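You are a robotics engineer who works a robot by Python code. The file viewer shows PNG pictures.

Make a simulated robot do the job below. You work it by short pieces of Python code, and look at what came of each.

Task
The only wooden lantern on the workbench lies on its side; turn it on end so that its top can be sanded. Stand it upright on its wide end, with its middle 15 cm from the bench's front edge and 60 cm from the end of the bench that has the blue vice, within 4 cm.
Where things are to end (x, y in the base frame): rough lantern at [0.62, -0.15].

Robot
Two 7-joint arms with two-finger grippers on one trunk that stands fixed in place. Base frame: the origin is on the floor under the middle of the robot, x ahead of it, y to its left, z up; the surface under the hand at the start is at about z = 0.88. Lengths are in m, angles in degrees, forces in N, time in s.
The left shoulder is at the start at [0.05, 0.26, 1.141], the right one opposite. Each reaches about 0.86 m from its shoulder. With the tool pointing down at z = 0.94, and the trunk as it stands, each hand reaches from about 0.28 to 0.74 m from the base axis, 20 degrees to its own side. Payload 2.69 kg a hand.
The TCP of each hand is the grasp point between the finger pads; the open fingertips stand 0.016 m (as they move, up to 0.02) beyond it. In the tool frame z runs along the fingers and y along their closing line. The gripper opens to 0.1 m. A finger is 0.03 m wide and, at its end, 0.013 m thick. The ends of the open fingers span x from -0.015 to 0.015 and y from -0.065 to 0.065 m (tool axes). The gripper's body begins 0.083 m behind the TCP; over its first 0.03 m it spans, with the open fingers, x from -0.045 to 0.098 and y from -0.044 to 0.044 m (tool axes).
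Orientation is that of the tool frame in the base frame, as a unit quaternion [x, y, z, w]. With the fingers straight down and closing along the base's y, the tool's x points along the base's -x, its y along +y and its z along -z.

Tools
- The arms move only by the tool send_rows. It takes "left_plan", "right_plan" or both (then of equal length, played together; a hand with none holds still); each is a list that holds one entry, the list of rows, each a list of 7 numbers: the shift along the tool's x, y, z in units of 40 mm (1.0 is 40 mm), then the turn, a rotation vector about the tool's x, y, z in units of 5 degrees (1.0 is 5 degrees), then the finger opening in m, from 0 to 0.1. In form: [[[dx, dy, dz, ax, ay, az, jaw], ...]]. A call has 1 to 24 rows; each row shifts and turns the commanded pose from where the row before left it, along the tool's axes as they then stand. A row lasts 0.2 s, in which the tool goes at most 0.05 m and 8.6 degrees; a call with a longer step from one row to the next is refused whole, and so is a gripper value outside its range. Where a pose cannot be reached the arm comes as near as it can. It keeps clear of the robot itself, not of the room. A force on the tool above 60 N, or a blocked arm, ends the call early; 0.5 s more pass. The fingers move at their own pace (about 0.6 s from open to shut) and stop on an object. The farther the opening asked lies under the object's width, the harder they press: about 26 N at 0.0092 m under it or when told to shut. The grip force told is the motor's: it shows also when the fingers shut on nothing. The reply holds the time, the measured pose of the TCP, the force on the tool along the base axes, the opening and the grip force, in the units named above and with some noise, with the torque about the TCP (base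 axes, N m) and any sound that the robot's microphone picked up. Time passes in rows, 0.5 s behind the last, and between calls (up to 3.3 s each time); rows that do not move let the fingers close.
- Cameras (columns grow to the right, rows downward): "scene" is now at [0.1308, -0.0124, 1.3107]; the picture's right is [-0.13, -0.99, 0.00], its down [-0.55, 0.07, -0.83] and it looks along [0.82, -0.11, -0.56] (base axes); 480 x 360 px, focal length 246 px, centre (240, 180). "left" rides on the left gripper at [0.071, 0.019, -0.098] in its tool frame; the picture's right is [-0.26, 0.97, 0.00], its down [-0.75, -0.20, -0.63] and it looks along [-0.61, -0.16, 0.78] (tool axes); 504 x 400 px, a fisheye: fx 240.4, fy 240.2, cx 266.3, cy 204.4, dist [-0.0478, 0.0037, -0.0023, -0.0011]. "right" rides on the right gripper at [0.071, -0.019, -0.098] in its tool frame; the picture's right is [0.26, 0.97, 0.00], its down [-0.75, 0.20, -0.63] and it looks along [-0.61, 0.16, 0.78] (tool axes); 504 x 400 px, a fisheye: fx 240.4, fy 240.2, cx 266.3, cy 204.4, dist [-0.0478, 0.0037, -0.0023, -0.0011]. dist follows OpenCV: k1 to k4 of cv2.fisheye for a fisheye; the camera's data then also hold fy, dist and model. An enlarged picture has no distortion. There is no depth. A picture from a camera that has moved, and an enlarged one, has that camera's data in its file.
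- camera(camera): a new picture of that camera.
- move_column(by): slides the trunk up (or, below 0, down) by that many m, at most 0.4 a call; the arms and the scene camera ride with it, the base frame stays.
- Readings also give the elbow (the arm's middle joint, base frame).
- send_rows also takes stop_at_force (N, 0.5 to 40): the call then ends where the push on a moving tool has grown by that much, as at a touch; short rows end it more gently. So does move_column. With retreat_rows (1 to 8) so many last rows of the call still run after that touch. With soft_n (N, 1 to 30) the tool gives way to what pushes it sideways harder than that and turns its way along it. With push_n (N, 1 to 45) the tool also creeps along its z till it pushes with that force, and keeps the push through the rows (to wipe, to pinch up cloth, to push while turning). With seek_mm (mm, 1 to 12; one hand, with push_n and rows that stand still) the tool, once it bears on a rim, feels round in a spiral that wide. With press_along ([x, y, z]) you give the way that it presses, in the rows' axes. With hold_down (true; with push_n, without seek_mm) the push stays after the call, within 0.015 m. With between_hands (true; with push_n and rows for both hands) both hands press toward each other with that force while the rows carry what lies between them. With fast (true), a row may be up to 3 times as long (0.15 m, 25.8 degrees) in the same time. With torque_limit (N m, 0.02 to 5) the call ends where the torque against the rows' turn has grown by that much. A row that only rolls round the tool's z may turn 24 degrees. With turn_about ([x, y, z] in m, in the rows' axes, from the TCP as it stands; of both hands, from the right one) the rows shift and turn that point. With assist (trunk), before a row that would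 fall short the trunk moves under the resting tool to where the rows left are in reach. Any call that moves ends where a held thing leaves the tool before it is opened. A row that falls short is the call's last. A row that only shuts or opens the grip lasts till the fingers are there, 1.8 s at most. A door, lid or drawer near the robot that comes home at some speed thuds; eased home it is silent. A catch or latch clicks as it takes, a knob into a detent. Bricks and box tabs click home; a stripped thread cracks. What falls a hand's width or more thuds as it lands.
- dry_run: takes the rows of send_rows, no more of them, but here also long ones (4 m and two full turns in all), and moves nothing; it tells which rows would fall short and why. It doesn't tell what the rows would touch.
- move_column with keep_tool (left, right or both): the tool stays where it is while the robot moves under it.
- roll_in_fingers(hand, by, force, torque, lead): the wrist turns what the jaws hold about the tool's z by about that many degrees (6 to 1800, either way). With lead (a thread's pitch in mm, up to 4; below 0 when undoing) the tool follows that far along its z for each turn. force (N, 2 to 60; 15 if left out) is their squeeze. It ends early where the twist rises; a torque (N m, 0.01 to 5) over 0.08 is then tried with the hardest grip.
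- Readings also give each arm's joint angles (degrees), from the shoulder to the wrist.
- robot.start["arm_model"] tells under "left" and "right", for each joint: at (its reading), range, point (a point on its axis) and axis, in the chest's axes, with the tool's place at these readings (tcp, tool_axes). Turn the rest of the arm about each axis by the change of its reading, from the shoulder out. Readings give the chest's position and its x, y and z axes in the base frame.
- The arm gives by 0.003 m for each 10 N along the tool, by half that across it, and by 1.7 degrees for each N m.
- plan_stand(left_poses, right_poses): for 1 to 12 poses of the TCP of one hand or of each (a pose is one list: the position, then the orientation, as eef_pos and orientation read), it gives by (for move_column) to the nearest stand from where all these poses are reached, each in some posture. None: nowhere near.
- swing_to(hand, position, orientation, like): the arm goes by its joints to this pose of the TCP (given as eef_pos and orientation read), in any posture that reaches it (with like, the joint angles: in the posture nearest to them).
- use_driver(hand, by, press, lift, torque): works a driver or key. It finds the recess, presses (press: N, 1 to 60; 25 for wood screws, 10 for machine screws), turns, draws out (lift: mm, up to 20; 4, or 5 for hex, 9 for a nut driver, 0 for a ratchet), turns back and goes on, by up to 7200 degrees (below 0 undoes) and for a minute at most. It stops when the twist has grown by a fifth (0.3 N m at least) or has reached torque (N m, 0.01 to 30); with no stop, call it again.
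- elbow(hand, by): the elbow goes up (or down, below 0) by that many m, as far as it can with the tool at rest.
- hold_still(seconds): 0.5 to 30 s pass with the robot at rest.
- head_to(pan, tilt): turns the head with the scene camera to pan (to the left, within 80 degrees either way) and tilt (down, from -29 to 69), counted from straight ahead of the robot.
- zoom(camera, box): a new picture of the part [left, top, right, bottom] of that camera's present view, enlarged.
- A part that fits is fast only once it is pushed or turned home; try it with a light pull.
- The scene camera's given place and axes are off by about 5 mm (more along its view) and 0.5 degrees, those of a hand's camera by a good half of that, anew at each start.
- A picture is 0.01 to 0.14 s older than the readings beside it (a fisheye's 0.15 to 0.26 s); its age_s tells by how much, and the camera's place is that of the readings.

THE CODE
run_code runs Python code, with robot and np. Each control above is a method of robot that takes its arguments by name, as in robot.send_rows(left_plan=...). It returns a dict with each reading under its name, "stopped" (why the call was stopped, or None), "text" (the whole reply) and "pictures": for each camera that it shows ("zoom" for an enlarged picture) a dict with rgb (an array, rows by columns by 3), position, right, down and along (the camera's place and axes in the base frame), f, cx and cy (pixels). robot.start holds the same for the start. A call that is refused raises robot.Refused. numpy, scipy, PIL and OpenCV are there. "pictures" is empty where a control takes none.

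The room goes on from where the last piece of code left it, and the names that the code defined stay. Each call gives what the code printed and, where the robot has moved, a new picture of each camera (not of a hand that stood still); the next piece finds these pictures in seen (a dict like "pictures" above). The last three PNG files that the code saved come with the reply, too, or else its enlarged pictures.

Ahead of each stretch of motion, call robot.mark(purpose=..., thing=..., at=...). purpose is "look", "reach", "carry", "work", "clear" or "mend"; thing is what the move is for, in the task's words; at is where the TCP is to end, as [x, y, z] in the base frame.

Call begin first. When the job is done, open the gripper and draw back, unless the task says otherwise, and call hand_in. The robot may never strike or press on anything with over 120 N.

Request:
begin()

```text
The code runs in /workdir/runs/start0.
time_s: 0.0
left_eef_pos: [0.4775, 0.0633, 1.1596]
left_orientation: [0.0, 1.0, 0.0, 0.0]
left_ft_force: [-0.9, -0.5, 0.0]
left_ft_torque: [-0.01, -0.02, 0.03]
left_finger_gap: 0.0997
left_grip_force: 0.1
left_joint angles: [110.5, 16.9, -79.7, 80.9, -72.3, 108.4, -111.2]
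left_elbow: [0.3505, 0.3367, 1.2579]
right_eef_pos: [0.4789, -0.3549, 1.0988]
right_orientation: [0.0, 1.0, 0.0, 0.0]
right_ft_force: [0.0, 0.1, 0.5]
right_ft_torque: [0.01, -0.01, 0.04]
right_finger_gap: 0.1003
right_grip_force: 0.0
right_joint angles: [-29.7, 136.6, 30.9, 94.8, -51.1, 80.1, -154.2]
right_elbow: [0.1842, -0.4793, 1.3483]
trunk travel left (down, up): [-0.199, 0.124]
chest position: [-0.0011, 0.0012, 1.1408]
chest axes: [[1.0, -0.0004, 0.0], [0.0004, 1.0, 0.0], [0.0, 0.0, 1.0]]
head pan, tilt: [-7.7, 33.7]
at 0 s; pictures: scene, right, left
```

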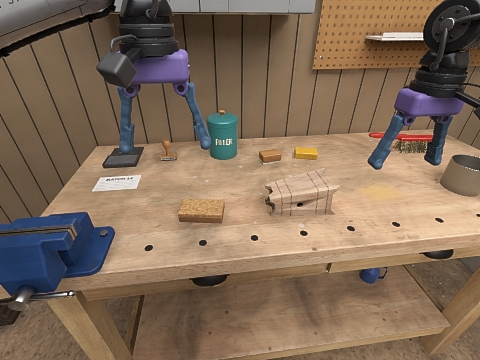

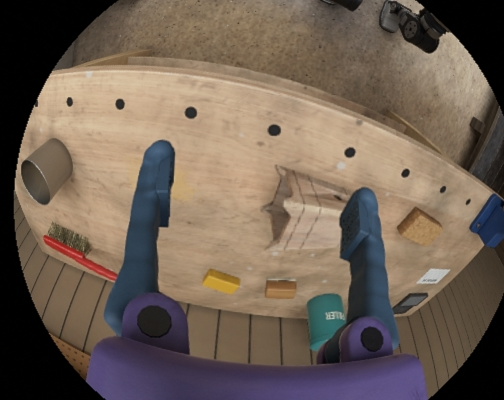

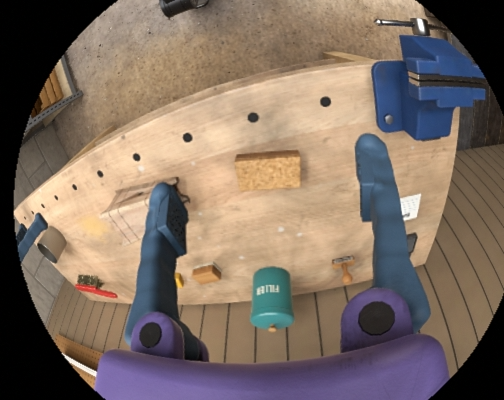

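```python
from PIL import Image
import cv2
print(robot.start.keys())
print(robot.start['arm_model'])
for k,p in robot.start['pictures'].items():
    print(k,{a:b for a,b in p.items() if a!='rgb'})
z1=robot.zoom(camera='scene',box=[250,155,350,230])
z2=robot.zoom(camera='right',box=[250,145,390,265])
z3=robot.zoom(camera='left',box=[85,155,215,265])
for i,z in enumerate([z1,z2,z3]):
    p=z['pictures']['zoom']
    print({a:b for a,b in p.items() if a!='rgb'}, p['rgb'].shape)
    Image.fromarray(p['rgb']).save(f'z{i}.png')
```

```text
dict_keys(['stopped', 'text', 'time_s', 'left_eef_pos', 'left_orientation', 'left_ft_force', 'left_ft_torque', 'left_finger_gap', 'left_grip_force', 'left_joint angles', 'left_elbow', 'right_eef_pos', 'right_orientation', 'right_ft_force', 'right_ft_torque', 'right_finger_gap', 'right_grip_force', 'right_joint angles', 'right_elbow', 'trunk travel left (down, up)', 'chest position', 'chest axes', 'head pan, tilt', 'pictures', 'arm_model'])
{'left': {'at': [110.49, 16.88, -79.73, 80.94, -72.28, 108.42, -111.2], 'range': [[-66.0, 170.0], [-23.0, 147.0], [-147.0, 147.0], [2.0, 144.0], [-164.0, 164.0], [-115.0, 115.0], [-172.0, 172.0]], 'point': [[0.05, 0.1914, 0.0], [0.05, 0.26, 0.0], [0.1387, 0.2888, 0.0332], [0.3499, 0.337, 0.1159], [0.4022, 0.2552, 0.154], [0.477, 0.0628, 0.2229], [0.477, 0.0628, 0.1679]], 'axis': [[0.0, -1.0, 0.0], [-0.35, 0.0, 0.9367], [-0.8964, -0.2904, -0.3349], [0.3929, -0.1706, -0.9036], [-0.344, 0.8841, -0.3164], [0.9319, 0.3626, 0.0], [-0.0002, 0.0004, 1.0]], 'slides': [False, False, False, False, False, False, False], 'tcp': [0.4771, 0.0627, 0.0179], 'tool_axes': [[-1.0, -0.0011, -0.0002], [-0.0011, 1.0, -0.0004], [0.0002, -0.0004, -1.0]]}, 'right': {'at': [-29.72, 136.61, 30.9, 94.81, -51.06, 80.11, -154.16], 'range':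 [[-66.0, 170.0], [-23.0, 147.0], [-147.0, 147.0], [2.0, 144.0], [-164.0, 164.0], [-115.0, 115.0], [-172.0, 172.0]], 'point': [[0.05, -0.1914, 0.0], [0.05, -0.26, 0.0], [0.0857, -0.328, 0.0625], [0.1873, -0.4792, 0.2059], [0.2868, -0.4483, 0.2007], [0.4798, -0.3549, 0.1633], [0.4798, -0.3548, 0.1083]], 'axis': [[0.0, -1.0, 0.0], [-0.8684, 0.0, 0.4958], [0.3603, -0.6869, 0.6311], [-0.1537, 0.6236, 0.7665], [0.8866, 0.4294, -0.1716], [-0.4359, 0.9, 0.0003], [-0.0001, 0.0003, -1.0]], 'slides': [False, False, False, False, False, False, False], 'tcp': [0.4798, -0.3548, -0.0417], 'tool_axes': [[-1.0, 0.0, 0.0001], [0.0, 1.0, 0.0003], [-0.0001, 0.0003, -1.0]]}}
scene {'position': array([ 0.1308, -0.0124,  1.3107]), 'right': array([-0.1349, -0.9909,  0.    ]), 'down': array([-0.5499,  0.0748, -0.8319]), 'along': array([ 0.8243, -0.1122, -0.555 ]), 'f': 246.5, 'cx': 240.0, 'cy': 180.0, 'age_s': 0.034}
right {'position': array([ 0.4081, -0.3741,  1.1994]), 'right': array([-2.591e-01,  9.659e-01,  6.000e-04]), 'down': array([0.7501, 0.2008, 0.6302]), 'along': array([ 0.6085,  0.1637, -0.7764]), 'f': 240.4, 'cx': 266.3, 'cy': 204.4, 'fy': 240.2, 'dist': array([-0.0478,  0.0037, -0.0023, -0.0011]), 'model': 'fisheye', 'age_s': 0.177}
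left {'position': array([0.4069, 0.0816, 1.2573]), 'right': array([ 0.2568,  0.9664, -0.001 ]), 'down': array([ 0.7501, -0.1987,  0.6308]), 'along': array([ 0.6096, -0.1627, -0.7759]), 'f': 240.4, 'cx': 266.3, 'cy': 204.4, 'fy': 240.2, 'dist': array([-0.0478,  0.0037, -0.0023, -0.0011]), 'model': 'fisheye', 'age_s': 0.238}
{'position': array([ 0.1308, -0.0124,  1.3107]), 'right': array([-0.1349, -0.9909,  0.    ]), 'down': array([-0.5499,  0.0748, -0.8319]), 'along': array([ 0.8243, -0.1122, -0.555 ]), 'f': 1183.4, 'cx': -48.0, 'cy': 120.0, 'age_s': 0.034} (360, 480, 3)
{'position': array([ 0.4081, -0.3741,  1.1994]), 'right': array([-2.591e-01,  9.659e-01,  6.000e-04]), 'down': array([0.7501, 0.2008, 0.6302]), 'along': array([ 0.6085,  0.1637, -0.7764]), 'f': 762.2, 'cx': 53.0, 'cy': 249.4, 'age_s': 0.177} (504, 504, 3)
{'position': array([0.4069, 0.0816, 1.2573]), 'right': array([ 0.2568,  0.9664, -0.001 ]), 'down': array([ 0.7501, -0.1987,  0.6308]), 'along': array([ 0.6096, -0.1627, -0.7759]), 'f': 629.0, 'cx': 640.5, 'cy': 231.0, 'age_s': 0.238} (504, 504, 3)
at 0 s; pictures: z0.png, z1.png, z2.png
```

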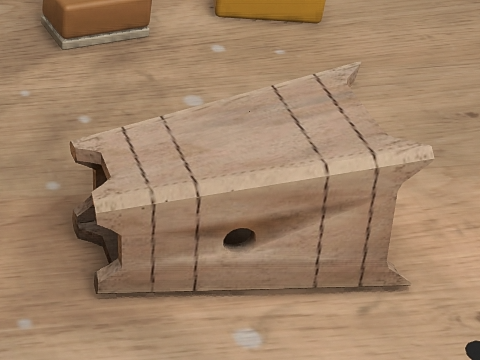

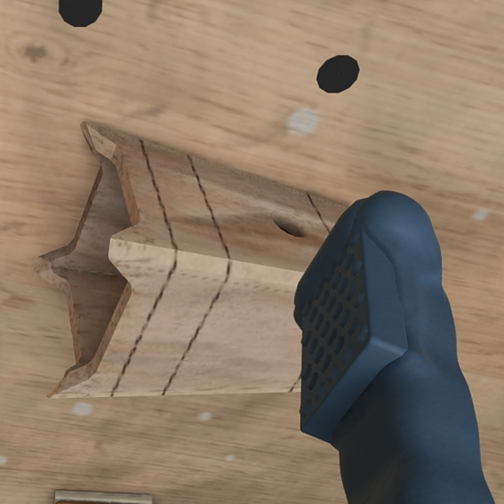

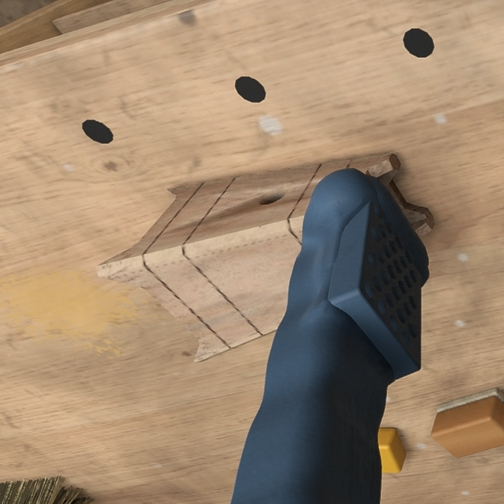

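```python
from scipy.spatial.transform import Rotation as R
np.set_printoptions(precision=4,suppress=True)
def ray(p,u,v):
    if p.get('model')=='fisheye':
        K=np.array([[p['f'],0,p['cx']],[0,p['fy'],p['cy']],[0,0,1.]])
        x,y=cv2.fisheye.undistortPoints(np.array([[[u,v]]],float),K,np.array(p['dist'],float)).ravel()
    else:
        x=(u-p['cx'])/p['f'];y=(v-p['cy'])/p['f']
    d=x*np.array(p['right'])+y*np.array(p['down'])+np.array(p['along'])
    return np.array(p['position']),d/np.linalg.norm(d)
def proj(p,X):
    d=np.array(X)-p['position'];c=np.array([d@p['right'],d@p['down'],d@p['along']])
    if p.get('model')=='fisheye':
        K=np.array([[p['f'],0,p['cx']],[0,p['fy'],p['cy']],[0,0,1.]])
        return cv2.fisheye.distortPoints(np.array([[c[:2]/c[2]]]),K,np.array(p['dist'],float)).ravel()
    return np.array([p['cx']+p['f']*c[0]/c[2],p['cy']+p['f']*c[1]/c[2]])
def tri(*rs):
    A=np.zeros((3,3));b=np.zeros(3)
    for o,d in rs:
        M=np.eye(3)-np.outer(d,d);A+=M;b+=M@o
    X=np.linalg.solve(A,b)
    return X,[round(float(np.linalg.norm(np.cross(X-o,d))),4) for o,d in rs]
def onz(p,u,v,z):
    o,d=ray(p,u,v);return o+d*(z-o[2])/d[2]
S,Rr,L=[z['pictures']['zoom'] for z in (z1,z2,z3)]
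print('W near top',tri(ray(S,433,150),ray(Rr,111,243),ray(L,98,270)))
print('W far top',tri(ray(S,360,64),ray(Rr,50,397),ray(L,197,360)))
print('W near bot',tri(ray(S,410,284),ray(Rr,84,123),ray(L,169,190)))
print('N near bot',tri(ray(S,97,290),ray(L,395,155)))
print('N far bot',tri(ray(S,75,225),ray(L,432,222)))
for z in (0.875,0.88,0.885):
    print(z,'W far bot',onz(Rr,37,263,z),'W near bot',onz(S,410,285,z),onz(Rr,84,123,z),'Nnb',onz(S,97,292,z),'Nfb',onz(S,76,230,z))
P=robot.start['pictures']
for uv in [(120,272),(240,260),(360,248),(470,238),(97,147),(60,193),(50,205)]:
    print(uv,onz(P['scene'],*uv,0.88))
for k in P: Image.fromarray(P[k]['rgb']).resize((P[k]['rgb'].shape[1]*2,P[k]['rgb'].shape[0]*2),Image.LANCZOS).save(k+'.png')
```

```text
W near top (array([ 0.5734, -0.3085,  0.9749]), [0.0037, 0.0024, 0.0021])
W far top (array([ 0.6616, -0.3088,  0.9745]), [0.0054, 0.0044, 0.0023])
W near bot (array([ 0.5732, -0.3162,  0.8876]), [0.004, 0.0029, 0.0015])
N near bot (array([ 0.5961, -0.1526,  0.8769]), [0.0034, 0.0034])
N far bot (array([ 0.6611, -0.1566,  0.8712]), [0.0018, 0.0018])
0.875 W far bot [ 0.6741 -0.3118  0.875 ] W near bot [ 0.5824 -0.3275  0.875 ] [ 0.5825 -0.3116  0.875 ] Nnb [ 0.6   -0.156  0.875] Nfb [ 0.6538 -0.1565  0.875 ]
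0.88 W far bot [ 0.67   -0.3127  0.88  ] W near bot [ 0.5772 -0.3239  0.88  ] [ 0.5798 -0.3126  0.88  ] Nnb [ 0.5946 -0.1543  0.88  ] Nfb [ 0.6478 -0.1548  0.88  ]
0.885 W far bot [ 0.6659 -0.3137  0.885 ] W near bot [ 0.572  -0.3203  0.885 ] [ 0.5771 -0.3135  0.885 ] Nnb [ 0.5892 -0.1527  0.885 ] Nfb [ 0.6418 -0.1532  0.885 ]
(120, 272) [0.4716 0.1857 0.88  ]
(240, 260) [ 0.468  -0.0583  0.88  ]
(360, 248) [ 0.464  -0.3275  0.88  ]
(470, 238) [ 0.4573 -0.5971  0.88  ]
(97, 147) [1.0785 0.427  0.88  ]
(60, 193) [0.7736 0.4301 0.88  ]
(50, 205) [0.7185 0.4316 0.88  ]
at 0 s; pictures: scene.png, right.png, left.png
```

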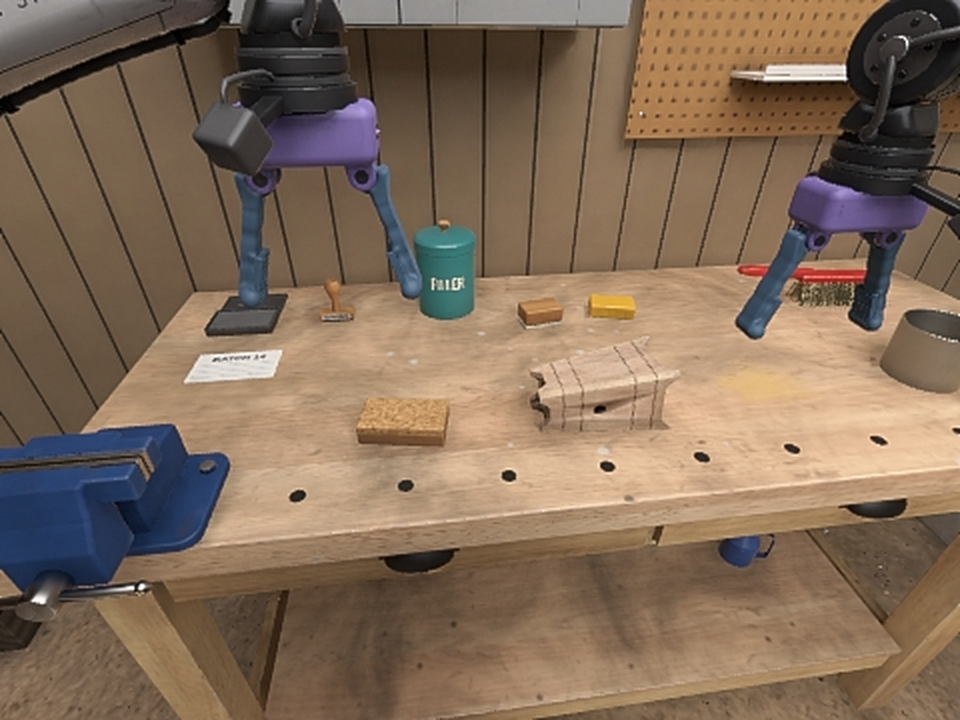

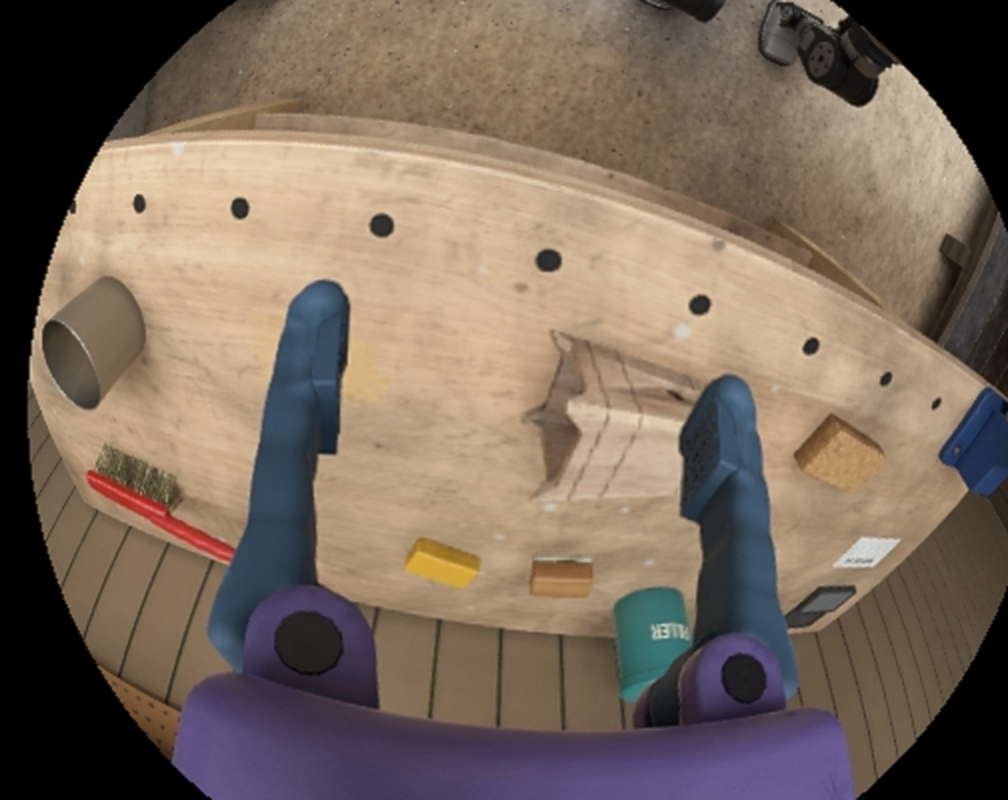

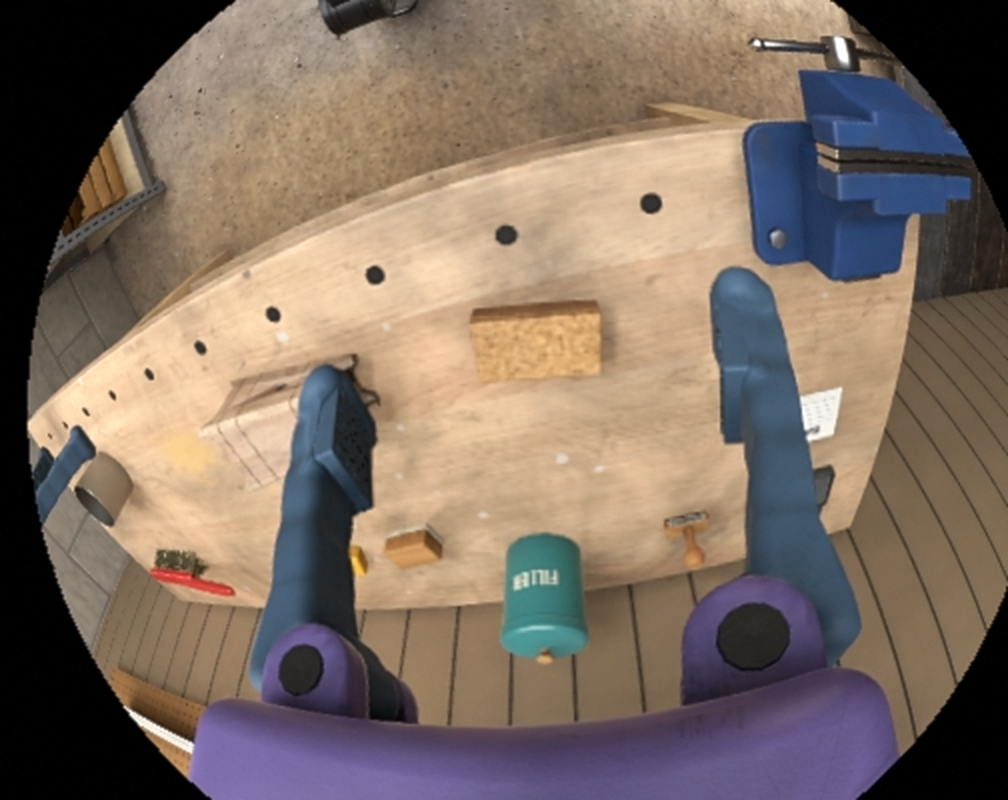

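```python
za=robot.zoom(camera='scene',box=[90,45,240,160])['pictures']['zoom']
zb=robot.zoom(camera='scene',box=[350,75,480,175])['pictures']['zoom']
zc=robot.zoom(camera='right',box=[90,120,410,380])['pictures']['zoom']
for i,p in enumerate([za,zb,zc]):
    Image.fromarray(p['rgb']).resize((p['rgb'].shape[1]*2,p['rgb'].shape[0]*2),Image.LANCZOS).save(f'z{i}.png')
print('cup',onz(P['scene'],462,188,0.88),'cork',onz(P['scene'],222,223,0.88),onz(P['scene'],180,222,0.88))
```

```text
cup [ 0.6377 -0.7541  0.88  ] cork [ 0.5849 -0.0289  0.88  ] [0.6027 0.0752 0.88  ]
at 0 s; pictures: z0.png, z1.png, z2.png
```

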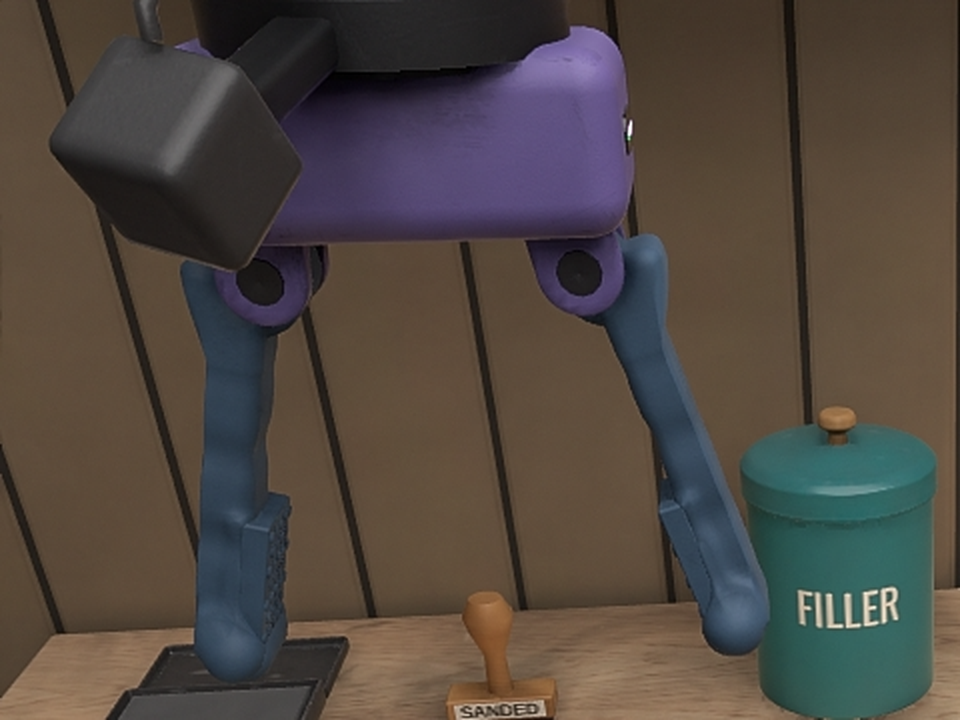

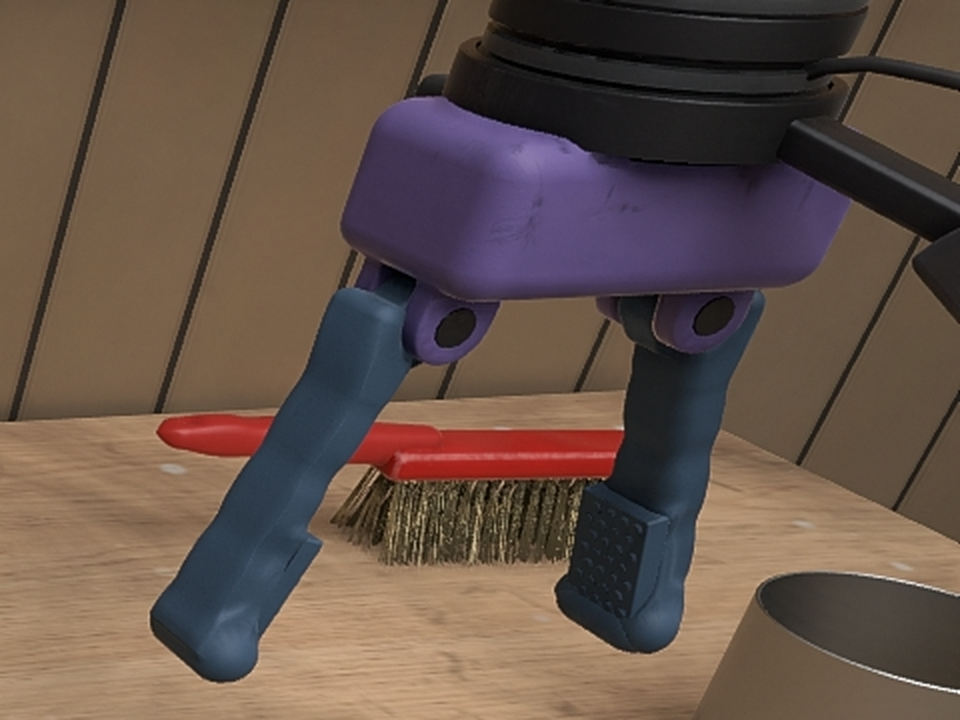

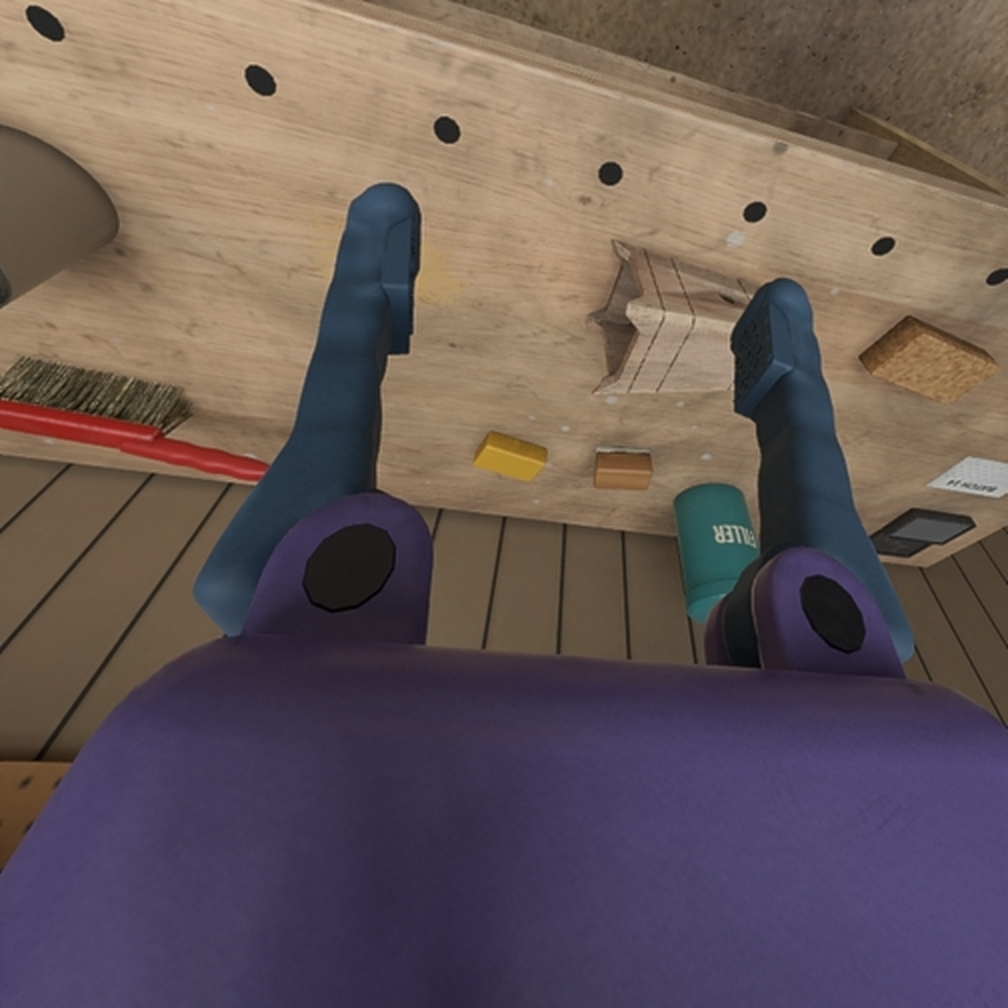

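```python
st=robot.start
Tp=np.array(st['right_eef_pos']);TR=R.from_quat(st['right_orientation']).as_matrix()
def intool(p,u,v,x):
    o,d=ray(p,u,v);o=TR.T@(o-Tp);d=TR.T@d
    return o+d*(x-o[0])/d[0]
for nm,a,b in [('near top',(645,523),(408,285)),('far top',(588,482),(408,352)),('near bot',(630,617),(413,218)),('pivot-',(713,315),(350,568)),('pivot+',(456,328),(833,613)),('+ near top',(321,543),(769,362))]:
    X,e=tri(ray(zb,a[0]/2,a[1]/2),ray(zc,b[0]/2,b[1]/2));print(nm,TR.T@(X-Tp),e)
for nm,b in [('- top',(408,285)),('- bot',(413,218)),('+ top',(769,362)),('+ bot',(768,299))]:
    print(nm,intool(zc,b[0]/2,b[1]/2,0.011))
# dog holes
def blobs(p,pts):
    out=[]
    g=cv2.cvtColor(p['rgb'],cv2.COLOR_RGB2GRAY).astype(float)
    for u,v in pts:
        u=int(round(u));v=int(round(v));w=g[v-9:v+10,u-9:u+10]
        m=np.clip(np.median(w)*0.8-w,0,None)
        yy,xx=np.mgrid[v-9:v+10,u-9:u+10]
        out.append(((m*xx).sum()/m.sum()+.5,(m*yy).sum()/m.sum()+.5))
    return out
hs=blobs(P['scene'],[(148,248),(203,243),(254,238),(304,233),(351,228),(396,224),(439,220)])
hl=blobs(P['left'],[(325,101),(253,117),(187,137),(137,157),(100,174),(75,187),(56,197)])
hr=blobs(P['right'],[(468,201),(443,189),(405,173),(350,152),(274,130),(191,112),(120,104)])
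for a,b,c in zip(hs,hl,hr):
    print(tri(ray(P['scene'],*a),ray(P['left'],*b),ray(P['right'],*c)),onz(P['scene'],*a,.88)[:2],onz(P['left'],*b,.88)[:2],onz(P['right'],*c,.88)[:2])
```

```text
near top [ 0.0088 -0.0458 -0.0226] [0.0025, 0.0025]
far top [-0.0086 -0.0445 -0.0258] [0.0026, 0.0026]
near bot [ 0.0096 -0.0535  0.0038] [0.0025, 0.0025]
pivot- [ 0.0162 -0.0313 -0.0792] [0.0033, 0.0033]
pivot+ [ 0.0147  0.0294 -0.0786] [0.0032, 0.0032]
+ near top [ 0.0109  0.0406 -0.0253] [0.0032, 0.0032]
- top [ 0.011  -0.0431 -0.0288]
- bot [ 0.011  -0.0504 -0.0026]
+ top [ 0.011   0.0393 -0.0301]
+ bot [ 0.011   0.0487 -0.0027]
(array([0.5211, 0.1426, 0.8877]), [0.0065, 0.0063, 0.0021]) [0.5273 0.1384] [0.5213 0.1499] [0.5261 0.1579]
(array([0.5213, 0.0245, 0.8862]), [0.0059, 0.0052, 0.0025]) [0.5261 0.019 ] [0.5216 0.0287] [0.5259 0.0356]
(array([ 0.5215, -0.0941,  0.8851]), [0.0051, 0.004, 0.0028]) [ 0.525  -0.1001] [ 0.5221 -0.0921] [ 0.5257 -0.0865]
(array([ 0.5217, -0.2132,  0.8842]), [0.004, 0.0025, 0.0028]) [ 0.5237 -0.2188] [ 0.5226 -0.2133] [ 0.5255 -0.2087]
(array([ 0.5222, -0.3328,  0.8834]), [0.0032, 0.0014, 0.0024]) [ 0.5235 -0.338 ] [ 0.5232 -0.3344] [ 0.5254 -0.3307]
(array([ 0.5232, -0.4536,  0.8811]), [0.0027, 0.0006, 0.0023]) [ 0.5219 -0.4562] [ 0.5241 -0.455 ] [ 0.5253 -0.4524]
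(array([ 0.5244, -0.5761,  0.8788]), [0.0021, 0.001, 0.0019]) [ 0.5209 -0.5745] [ 0.5246 -0.5759] [ 0.5254 -0.574 ]
at 0 s; pictures: none, as the robot has not moved
```

```python
from scipy.spatial.transform import Slerp
from scipy.optimize import least_squares
def Rt(al,yaw=0):
    R0=R.from_matrix(np.array([[0,1,0],[1,0,0],[0,0,-1.]]).T)
    return R.from_euler('z',yaw,degrees=True)*R.from_euler('x',al,degrees=True)*R0
def rows_from(p0,r0,poses,jaws):
    rows=[];p=np.array(p0);r=r0
    if np.isscalar(jaws): jaws=[jaws]*len(poses)
    for (q,s),j in zip(poses,jaws):
        d=r.inv().apply(np.array(q)-p)/0.04
        a=np.degrees((r.inv()*s).as_rotvec())/5
        rows.append([float(x) for x in (*d,*a,j)]);p=np.array(q);r=s
    return rows
def chk(rows):
    a=np.array(rows);return len(rows),np.linalg.norm(a[:,:3],axis=1).max()*.04,np.linalg.norm(a[:,3:6],axis=1).max()*5
M=st['arm_model']['right'];chest=np.array(st['chest position'])
def fk(q):
    Rm=np.eye(3);t=np.zeros(3);pts=[]
    for i in range(7):
        pt=np.array(M['point'][i]);ax=np.array(M['axis'][i]);ax/=np.linalg.norm(ax)
        pts.append(Rm@pt+t+chest)
        Ri=R.from_rotvec(ax*np.radians(q[i]-M['at'][i])).as_matrix()
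        t=Rm@(pt-Ri@pt)+t;Rm=Rm@Ri
    return Rm@np.array(M['tcp'])+t+chest,R.from_matrix(Rm@np.array(M['tool_axes']).T),pts
lo,hi=np.array(M['range']).T
def ik(p,r,q0):
    def f(q):
        a,b,_=fk(q);return np.r_[(a-p)*100,(b*r.inv()).as_rotvec()*30,(q-q0)*0.002]
    s=least_squares(f,np.clip(q0,lo+.1,hi-.1),bounds=(lo,hi));return s.x,np.abs(s.fun[:6]).max()
p0=np.array(st['right_eef_pos']);r0=R.from_quat(st['right_orientation'])
for al in (-15,-25,-35):
    g=np.array([0.626,-0.21,0.91]);rg=Rt(al)
    pre=g-0.12*rg.apply([0,0,1])
    poses=[(pre,rg),(g,rg),(g+[0,0.005,0.05],Rt(al+10)),([0.623,-0.18,1.02],Rt(al+50)),([0.62,-0.14,1.02],Rt(al+96)),([0.62,-0.14,0.98],Rt(al+96)),([0.6,-0.27,1.05],Rt(al+90))]
    print(al,robot.dry_run(right_plan=[rows_from(p0,r0,poses,0.1)])['text'])
    q=np.array(M['at']);pp,rr=p0,r0
    for p,r in poses:
        for s in np.linspace(0,1,5)[1:]:
            q,e=ik(pp+(np.array(p)-pp)*s,Slerp([0,1],R.concatenate([rr,r]))(s),q)
        pp,rr=np.array(p),r
        pts=fk(q)[2];print(q.round(0),round(e,3),pts[3].round(3),pts[5].round(3))
```

```text
-15 right hand would fall short: row 1, 2, 3, 4, 5, 6, 7 (row 1: joint 1, 2 at its end (1 is at the shoulder); short by 0.096 m and 36.0 degrees; another posture of the arm reaches the last pose; with assist the robot looks for a place from which the rows are in reach)
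[-66. 147.  69.  84. -80.  86. -43.] 5.473 [ 0.314 -0.423  1.251] [ 0.546 -0.202  1.232]
[-66. 147.  53.  88. -79.  70. -43.] 5.661 [ 0.315 -0.425  1.246] [ 0.544 -0.229  1.138]
[-66. 147.  58.  82. -71.  72. -48.] 4.305 [ 0.314 -0.424  1.247] [ 0.564 -0.235  1.176]
[-66. 147.  54.  68. -28.  64. -75.] 1.174 [ 0.315 -0.425  1.246] [ 0.606 -0.304  1.189]
[ -66.  147.   32.   75.   40.   64. -122.] 2.883 [ 0.314 -0.43   1.24 ] [ 0.578 -0.35   1.077]
[ -66.  147.   29.   78.   43.   62. -127.] 3.957 [ 0.314 -0.43   1.239] [ 0.563 -0.352  1.053]
[ -66.  146.   21.   57.   38.   86. -118.] 0.0 [ 0.31  -0.437  1.237] [ 0.6   -0.468  1.103]
-25 right hand would fall short: row 1, 2, 3, 4, 5, 6, 7 (row 1: joint 1, 2 at its end (1 is at the shoulder); short by 0.116 m and 42.0 degrees; another posture of the arm reaches the last pose; with assist the robot looks for a place from which the rows are in reach)
[-66. 147.  70.  90. -86.  90. -39.] 7.685 [ 0.314 -0.423  1.251] [ 0.526 -0.184  1.223]
[-66. 147.  54.  91. -86.  76. -39.] 6.474 [ 0.315 -0.425  1.246] [ 0.532 -0.216  1.137]
[-66. 147.  60.  86. -79.  78. -44.] 5.197 [ 0.314 -0.424  1.248] [ 0.55  -0.219  1.177]
[-66. 147.  59.  71. -42.  67. -65.] 1.764 [ 0.314 -0.424  1.248] [ 0.597 -0.279  1.207]
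[ -66.  147.   37.   73.   27.   60. -112.] 2.163 [ 0.314 -0.428  1.241] [ 0.589 -0.339  1.101]
[ -66.  147.   33.   76.   31.   57. -119.] 3.206 [ 0.314 -0.429  1.24 ] [ 0.574 -0.342  1.074]
[ -63.  144.   26.   59.   24.   80. -111.] 0.0 [ 0.3   -0.444  1.249] [ 0.6   -0.456  1.137]
-35 right hand would fall short: row 1, 2, 3, 4, 5, 6, 7 (row 1: joint 1, 2 at its end (1 is at the shoulder); short by 0.136 m and 47.0 degrees; another posture of the arm reaches the last pose; with assist the robot looks for a place from which the rows are in reach)
[-66. 147.  69.  94. -92.  94. -37.] 10.365 [ 0.314 -0.423  1.251] [ 0.508 -0.17   1.212]
[-66. 147.  55.  94. -92.  82. -37.] 7.72 [ 0.315 -0.425  1.246] [ 0.52  -0.206  1.135]
[-66. 147.  60.  89. -86.  83. -41.] 6.064 [ 0.314 -0.424  1.248] [ 0.537 -0.206  1.174]
[-66. 147.  63.  74. -55.  71. -57.] 2.565 [ 0.314 -0.424  1.249] [ 0.586 -0.255  1.219]
[ -66.  147.   42.   72.   11.   57. -101.] 1.682 [ 0.314 -0.427  1.243] [ 0.595 -0.325  1.127]
[ -66.  147.   38.   75.   16.   53. -107.] 2.636 [ 0.314 -0.428  1.242] [ 0.582 -0.327  1.096]
[ -61.  143.   32.   61.    9.   76. -103.] 0.0 [ 0.293 -0.449  1.258] [ 0.6   -0.438  1.168]
at 0 s; pictures: scene
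```

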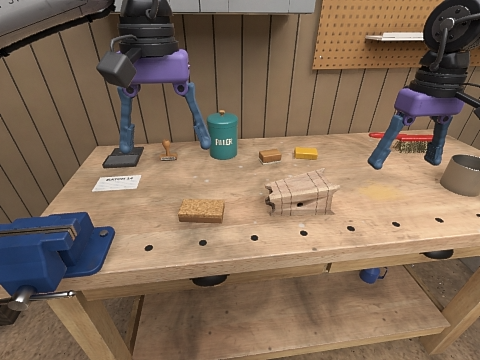

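```python
rng=np.random.default_rng(0)
al=-22
g=np.array([0.626,-0.21,0.91]);rg=Rt(al);pre=g-0.13*rg.apply([0,0,1]);print(pre)
print(robot.plan_stand(right_poses=[[*p,*r.as_quat()] for p,r in [(pre,rg),(g,rg),([0.62,-0.14,0.98],Rt(al+96))]])['text'])
sols=[]
for i in range(40):
    q,e=ik(pre,rg,rng.uniform(lo,hi))
    if e<0.05: sols.append(q)
q0=np.array(M['at'])
for q in sorted(sols,key=lambda q:q[0]):
    path=[fk(q0+(q-q0)*s) for s in np.linspace(0,1,21)]
    T=np.array([a[0] for a in path]);d=(pre-p0)/np.linalg.norm(pre-p0)
    s=np.clip((T-p0)@d,0,np.linalg.norm(pre-p0));dev=np.linalg.norm(T-p0-s[:,None]*d,axis=1).max()
    print(q.round(0),'elbow',fk(q)[2][3].round(2),'dev',round(dev,2),'minz',T[:,2].min().round(2))
```

```text
[ 0.626  -0.1613  1.0305]
by: 0.0
[  93.    7.  -78.   49.   66. -115.  126.] elbow [ 0.38 -0.28  1.16] dev 0.41 minz 0.89
[  93.    7.  -78.   49.   66. -115.  126.] elbow [ 0.38 -0.28  1.16] dev 0.41 minz 0.89
[  93.    7.  -78.   49.   66. -115.  126.] elbow [ 0.38 -0.28  1.16] dev 0.41 minz 0.89
[  93.    7.  -78.   49. -114.  115.  -54.] elbow [ 0.38 -0.28  1.16] dev 0.3 minz 0.85
[  93.    7.  -78.   49. -114.  115.  -54.] elbow [ 0.38 -0.28  1.16] dev 0.3 minz 0.85
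[  93.    7.  -78.   49. -114.  115.  -54.] elbow [ 0.38 -0.28  1.16] dev 0.3 minz 0.85
[  96.    7.  -86.   49.   74. -112.  127.] elbow [ 0.38 -0.28  1.18] dev 0.4 minz 0.89
[ 104.    7. -105.   49.   92. -104.  128.] elbow [ 0.37 -0.28  1.22] dev 0.38 minz 0.87
[ 106.    6. -110.   49.   97. -101.  128.] elbow [ 0.37 -0.27  1.23] dev 0.37 minz 0.87
[ 108.    5. -115.   49.  -78.   99.  -52.] elbow [ 0.37 -0.27  1.24] dev 0.28 minz 0.84
[ 119.   -4. -147.   49.  133.  -86.  121.] elbow [ 0.34 -0.22  1.28] dev 0.35 minz 0.8
at 0 s; pictures: scene
```

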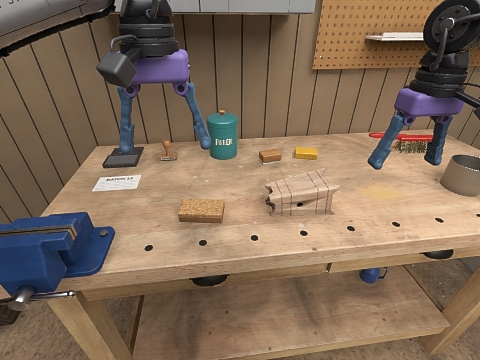

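```python
def swing_eval(q0,q):
    T=np.array([fk(q0+(q-q0)*s)[0] for s in np.linspace(0,1,15)]);a,b=T[0],T[-1];Ln=np.linalg.norm(b-a);d=(b-a)/Ln
    s=np.clip((T-a)@d,0,Ln);return np.linalg.norm(T-a-s[:,None]*d,axis=1).max(),min(a[2],b[2])-T[:,2].min(),T
for al in (-15,-22,-30):
    rg=Rt(al);pre=g-0.2*rg.apply([0,0,1])
    poses=[(pre,rg),(g,rg),(g+[0,0.005,0.05],Rt(al+10)),([0.623,-0.18,1.02],Rt(al+50)),([0.62,-0.14,1.02],Rt(al+96)),([0.62,-0.14,0.98],Rt(al+96)),([0.6,-0.27,1.05],Rt(al+90))]
    q,e=ik(pre,rg,np.array([108,5,-115,49,-78,99,-52.]));pp,rr=pre,rg;print(al,pre)
    for p,r in poses:
        for s in np.linspace(0,1,5)[1:]:
            q,e=ik(pp+(np.array(p)-pp)*s,Slerp([0,1],R.concatenate([rr,r]))(s),q)
        pp,rr=np.array(p),r
        pts=fk(q)[2];print(q.round(0),round(e,3),pts[3].round(3),pts[5].round(3))
for p,a in [([0.62,-0.19,1.10],-10),([0.6,-0.2,1.10],-5),([0.56,-0.25,1.10],0)]:
  for j3 in (-70,-90,-110,-130):
    q,e=ik(np.array(p),Rt(a),np.array([108,10,j3,49,-190-j3,99,-52.]))
    dv,sk,T=swing_eval(q0,q);print(p,q.round(0),round(e,2),round(dv,2),round(sk,2),T[7].round(2))
```

```text
-15 [ 0.626  -0.1582  1.1032]
[ 113.    6. -111.   44.  -74.  103.  -57.] 0.0 [ 0.355 -0.273  1.264] [ 0.626 -0.105  1.301]
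[  99.   16. -117.   58.  -81.   84.  -50.] 0.0 [ 0.368 -0.332  1.184] [ 0.626 -0.157  1.108]
[ 103.   21. -111.   60.  -75.   85.  -54.] 0.0 [ 0.358 -0.359  1.203] [ 0.626 -0.187  1.164]
[ 96.  34. -93.  62. -54.  77. -65.] 0.0 [ 0.331 -0.429  1.171] [ 0.623 -0.298  1.188]
[ 72.  36. -72.  60. -25.  69. -87.] 0.0 [ 0.315 -0.439  1.062] [ 0.62  -0.342  1.052]
[ 69.  35. -72.  57. -25.  70. -92.] 0.0 [ 0.314 -0.432  1.045] [ 0.62  -0.342  1.012]
[ 77.  48. -72.  57. -27.  83. -86.] 0.0 [ 0.28  -0.49   1.095] [ 0.6   -0.468  1.103]
-22 [ 0.626  -0.1351  1.0954]
[ 112.   -2. -113.   38.  -77.  106.  -57.] 0.0 [ 0.358 -0.231  1.256] [ 0.626 -0.058  1.286]
[ 100.   12. -120.   56.  -83.   87.  -49.] 0.0 [ 0.372 -0.31   1.185] [ 0.626 -0.133  1.1  ]
[ 104.   17. -114.   59.  -78.   88.  -52.] 0.0 [ 0.363 -0.339  1.208] [ 0.626 -0.162  1.161]
[ 99.  32. -96.  62. -58.  79. -62.] 0.0 [ 0.336 -0.417  1.185] [ 0.623 -0.276  1.201]
[ 76.  37. -75.  61. -30.  68. -83.] 0.0 [ 0.317 -0.442  1.08 ] [ 0.62  -0.337  1.076]
[ 73.  36. -75.  59. -30.  68. -88.] 0.0 [ 0.316 -0.437  1.062] [ 0.62  -0.337  1.036]
[ 81.  48. -76.  58. -32.  83. -83.] 0.0 [ 0.281 -0.492  1.11 ] [ 0.6   -0.46   1.127]
-30 [ 0.626  -0.11    1.0832]
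[ 109.  -11. -117.   28.  -80.  109.  -60.] 0.0 [ 0.356 -0.178  1.234] [ 0.626 -0.008  1.261]
[  99.    7. -123.   53.  -86.   91.  -48.] 0.0 [ 0.376 -0.285  1.182] [ 0.626 -0.108  1.088]
[ 104.   13. -117.   57.  -81.   91.  -50.] 0.0 [ 0.367 -0.315  1.21 ] [ 0.626 -0.135  1.153]
[ 102.   29. -100.   62.  -62.   81.  -59.] 0.0 [ 0.341 -0.402  1.199] [ 0.623 -0.25   1.213]
[ 81.  37. -79.  63. -36.  68. -78.] 0.0 [ 0.321 -0.442  1.1  ] [ 0.62  -0.327  1.103]
[ 77.  36. -79.  61. -36.  67. -82.] 0.0 [ 0.32  -0.439  1.082] [ 0.62  -0.327  1.063]
[ 86.  48. -80.  60. -37.  83. -80.] 0.0 [ 0.283 -0.491  1.127] [ 0.6   -0.448  1.152]
[0.62, -0.19, 1.1] [  99.   15.  -75.   52. -102.  115.  -56.] 0.0 0.27 0.18 [ 0.44 -0.56  0.94]
[0.62, -0.19, 1.1] [105.  15. -88.  52. -91. 110. -55.] 0.0 0.27 0.18 [ 0.45 -0.54  0.94]
[0.62, -0.19, 1.1] [ 112.   15. -106.   52.  -75.  102.  -56.] 0.0 0.26 0.19 [ 0.46 -0.51  0.93]
[0.62, -0.19, 1.1] [ 119.   11. -123.   52.  -60.   95.  -59.] 0.0 0.25 0.2 [ 0.46 -0.48  0.91]
[0.6, -0.2, 1.1] [ 97.  21. -71.  61. -99. 115. -51.] 0.0 0.26 0.16 [ 0.44 -0.55  0.97]
[0.6, -0.2, 1.1] [104.  22. -86.  61. -87. 108. -51.] 0.0 0.25 0.16 [ 0.44 -0.54  0.96]
[0.6, -0.2, 1.1] [ 113.   22. -103.   61.  -73.  100.  -52.] 0.0 0.24 0.16 [ 0.45 -0.51  0.95]
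[0.6, -0.2, 1.1] [ 122.   19. -121.   61.  -59.   92.  -56.] 0.0 0.23 0.17 [ 0.46 -0.47  0.94]
[0.56, -0.25, 1.1] [ 94.  34. -68.  76. -92. 115. -48.] 0.0 0.23 0.12 [ 0.41 -0.55  1.01]
[0.56, -0.25, 1.1] [104.  36. -84.  76. -82. 107. -49.] 0.0 0.23 0.12 [ 0.42 -0.53  1.  ]
[0.56, -0.25, 1.1] [ 115.   36. -102.   76.  -71.   98.  -51.] 0.0 0.22 0.12 [ 0.43 -0.51  0.99]
[0.56, -0.25, 1.1] [ 126.   32. -120.   76.  -59.   89.  -55.] 0.0 0.22 0.13 [ 0.44 -0.48  0.98]
at 0 s; pictures: none, as the robot has not moved
```

```python
pa=np.array([0.622,-0.165,1.095]);ra=Rt(-15)
qa,e=ik(pa,ra,np.array([111,8,-108,48,-76,102,-56.]));print(qa,e)
robot.mark(purpose='reach',thing='wooden lantern',at=[0.626,-0.21,0.91])
try:
    o=robot.swing_to(hand='right',position=pa.tolist(),orientation=ra.as_quat().tolist(),like=qa.tolist());print(o['text'])
except robot.Refused as ex: print('refused',ex)
```

```text
[ 112.2797    8.3205 -108.3267   47.5904  -76.2418  103.1818  -55.1948] 6.759445639360784e-06
time_s: 5.5
left_eef_pos: [0.4773, 0.0632, 1.1596]
left_orientation: [0.0, 1.0, 0.0, 0.0]
left_ft_force: [-1.0, 0.1, -0.3]
left_ft_torque: [0.03, -0.02, 0.02]
left_finger_gap: 0.0997
left_grip_force: 0.0
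left_joint angles: [110.5, 16.8, -79.7, 80.9, -72.3, 108.4, -111.2]
left_elbow: [0.3505, 0.3367, 1.2579]
right_eef_pos: [0.6215, -0.1647, 1.0952]
right_orientation: [0.699, 0.703, -0.092, 0.092]
right_ft_force: [0.2, -0.3, 0.8]
right_ft_torque: [0.02, 0.01, 0.02]
right_finger_gap: 0.1003
right_grip_force: 0.0
right_joint angles: [111.5, 8.8, -106.1, 48.1, -78.1, 104.0, -54.9]
right_elbow: [0.3578, -0.2907, 1.2569]
trunk travel left (down, up): [-0.199, 0.124]
chest position: [-0.0012, 0.0011, 1.1407]
chest axes: [[1.0, 0.0, 0.0001], [0.0, 1.0, 0.0001], [-0.0001, -0.0001, 1.0]]
head pan, tilt: [-7.7, 33.7]
at 5 s; pictures: scene, right
```

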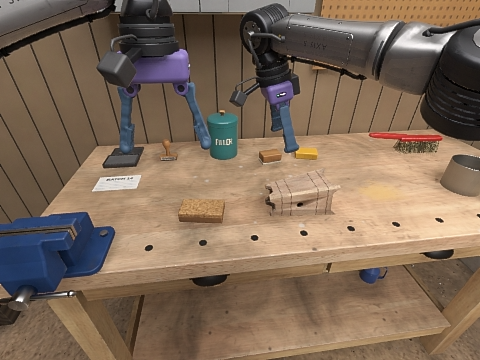

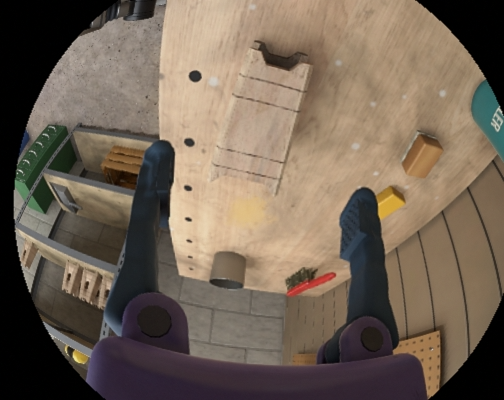

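```python
R2=robot.zoom(camera='right',box=[180,30,350,200])['pictures']['zoom']
Image.fromarray(R2['rgb']).resize((1008,1008),Image.LANCZOS).save('z0.png')
```

```text
at 5 s; pictures: z0.png
```

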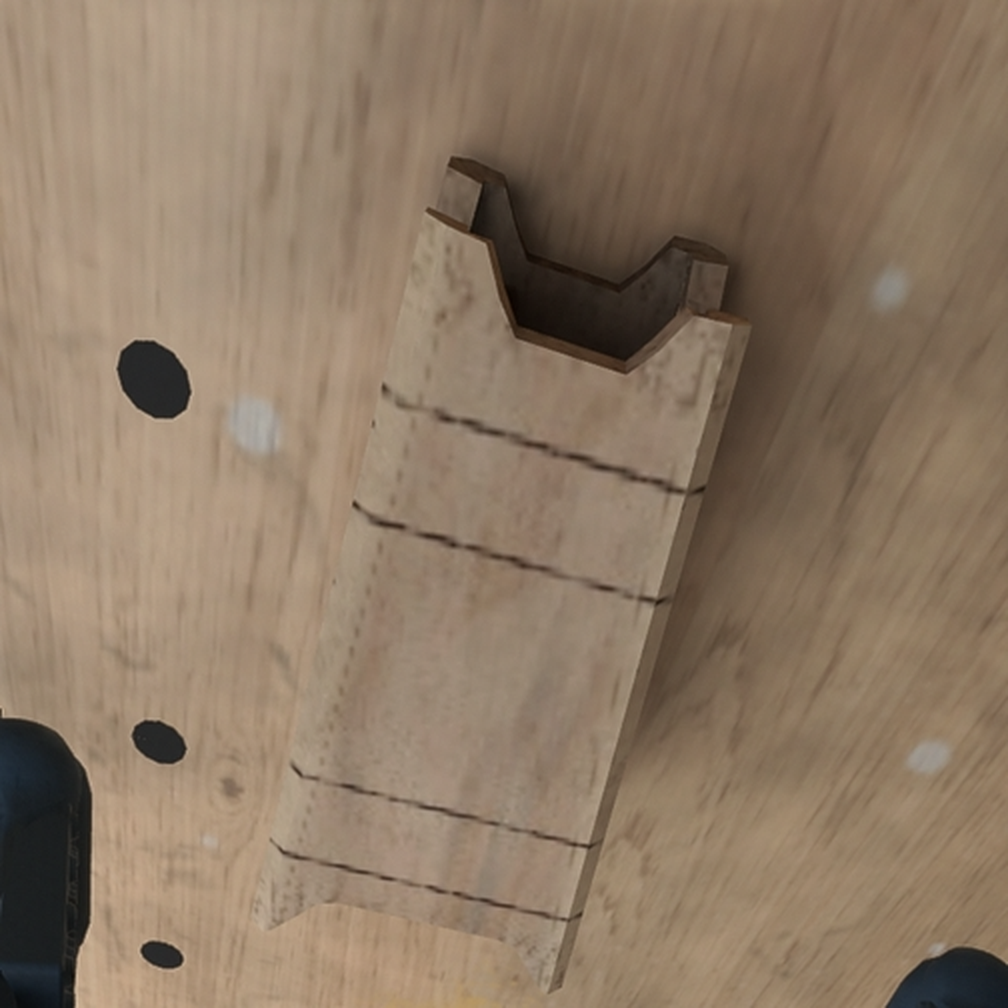

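```python
def r2(u,v): return ray(R2,u/2,v/2)
print('Wnt',tri(r2(260,925),ray(Rr,111,250)),tri(r2(260,925),ray(S,433,152)),tri(r2(260,925),ray(L,98,270)))
print('Wft',tri(r2(552,993),ray(Rr,50,397)),tri(r2(552,993),ray(S,360,64)))
print('Nnt',tri(r2(427,210),ray(S,96,214)))
print('Nft',tri(r2(733,322),ray(S,72,143)))
print('Nnb',tri(r2(450,160),ray(S,97,288)),onz(R2,234,79,.88),'Nfb',onz(R2,355,122,.88))
for nm,a,b in [('band1',(384,386),(154,203)),('band2',(354,503),(199,194)),('band3',(291,765),(327,174)),('band4',(272,841),(378,167))]:
    print(nm,tri(r2(*a),ray(S,*b)))
print('band3 R',tri(r2(291,765),ray(Rr,230,260)),'band4',tri(r2(272,841),ray(Rr,175,250)))
def ontop(u,v,dz=0):
    o,d=r2(u,v);n=np.array([0,0.22,1]);c=n@np.array([0,-0.155,0.94+dz]);return o+d*(c-n@o)/(n@d)
for a,b in [((427,210),(751,324)),((384,386),(704,489)),((354,503),(670,598)),((291,765),(601,844)),((272,841),(582,914)),((251,915),(561,989))]:
    A=ontop(*a,-0.005);B=ontop(*b,-0.005);print(A,B,(A+B)/2,np.linalg.norm(A-B).round(4))
print(onz(R2,77,190,.88),onz(R2,80,371,.88),onz(R2,81,477,.88))
```

```text
Wnt (array([ 0.5761, -0.3066,  0.9786]), [0.0002, 0.0002]) (array([ 0.5752, -0.3148,  0.9712]), [0.0007, 0.0007]) (array([ 0.5758, -0.3119,  0.9722]), [0.0017, 0.0017])
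Wft (array([ 0.6634, -0.3073,  0.9791]), [0.0008, 0.0008]) (array([ 0.6668, -0.3183,  0.9685]), [0.0018, 0.0018])
Nnt (array([ 0.5883, -0.1449,  0.9381]), [0.0034, 0.0034])
Nft (array([ 0.6502, -0.1461,  0.9389]), [0.0036, 0.0036])
Nnb (array([ 0.5884, -0.1493,  0.888 ]), [0.003, 0.003]) [ 0.5921 -0.1468  0.88  ] Nfb [ 0.6504 -0.1469  0.88  ]
band1 (array([ 0.5857, -0.1744,  0.9437]), [0.003, 0.003])
band2 (array([ 0.5835, -0.197 ,  0.9487]), [0.0025, 0.0025])
band3 (array([ 0.5777, -0.2621,  0.9602]), [0.0002, 0.0002])
band4 (array([ 0.5753, -0.2872,  0.964 ]), [0.0001, 0.0001])
band3 R (array([ 0.5781, -0.2557,  0.9666]), [0.0005, 0.0005]) band4 (array([ 0.5759, -0.2803,  0.9706]), [0.0004, 0.0004])
[ 0.5882 -0.1431  0.9324] [ 0.6552 -0.1436  0.9325] [ 0.6217 -0.1434  0.9324] 0.067
[ 0.5855 -0.1732  0.939 ] [ 0.6576 -0.1738  0.9391] [ 0.6216 -0.1735  0.9391] 0.0721
[ 0.5832 -0.1967  0.9442] [ 0.6588 -0.1973  0.9443] [ 0.621  -0.197   0.9442] 0.0757
[ 0.5776 -0.2631  0.9588] [ 0.6644 -0.264   0.959 ] [ 0.621  -0.2635  0.9589] 0.0869
[ 0.5753 -0.2873  0.9641] [ 0.6666 -0.2876  0.9642] [ 0.621  -0.2874  0.9641] 0.0913
[ 0.5722 -0.3137  0.9699] [ 0.669  -0.316   0.9704] [ 0.6206 -0.3148  0.9702] 0.0969
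[ 0.5219 -0.2145  0.88  ] [ 0.5217 -0.3375  0.88  ] [ 0.5208 -0.4609  0.88  ]
at 5 s; pictures: none, as the robot has not moved
```

```python
Z=robot.zoom(camera='right',box=[95,130,215,320])['pictures']['zoom']
Z2=robot.zoom(camera='right',box=[310,180,430,340])['pictures']['zoom']
Tp=np.array(o['right_eef_pos']);TR=R.from_quat(o['right_orientation']).as_matrix()
for i,(p,sg) in enumerate([(Z,-1),(Z2,1)]):
    im=cv2.resize((255*(p['rgb']/255.)**0.5).astype(np.uint8),None,fx=2,fy=2,interpolation=cv2.INTER_CUBIC)
    for z in np.arange(-0.07,0.021,0.01):
        for y in (0.03,0.035,0.04,0.045,0.05):
            uv=proj(p,Tp+TR@np.array([0.01,sg*y,z]))*2
            cv2.circle(im,tuple(int(a) for a in uv),2,(255,0,0) if y==0.04 else (255,255,0),-1)
        cv2.putText(im,f'{z:.2f}',tuple(int(a) for a in uv+[sg*60,0]),0,0.4,(255,255,255))
    Image.fromarray(im).save(f'z{i}.png')
```

```text
at 5 s; pictures: z0.png, z1.png
```

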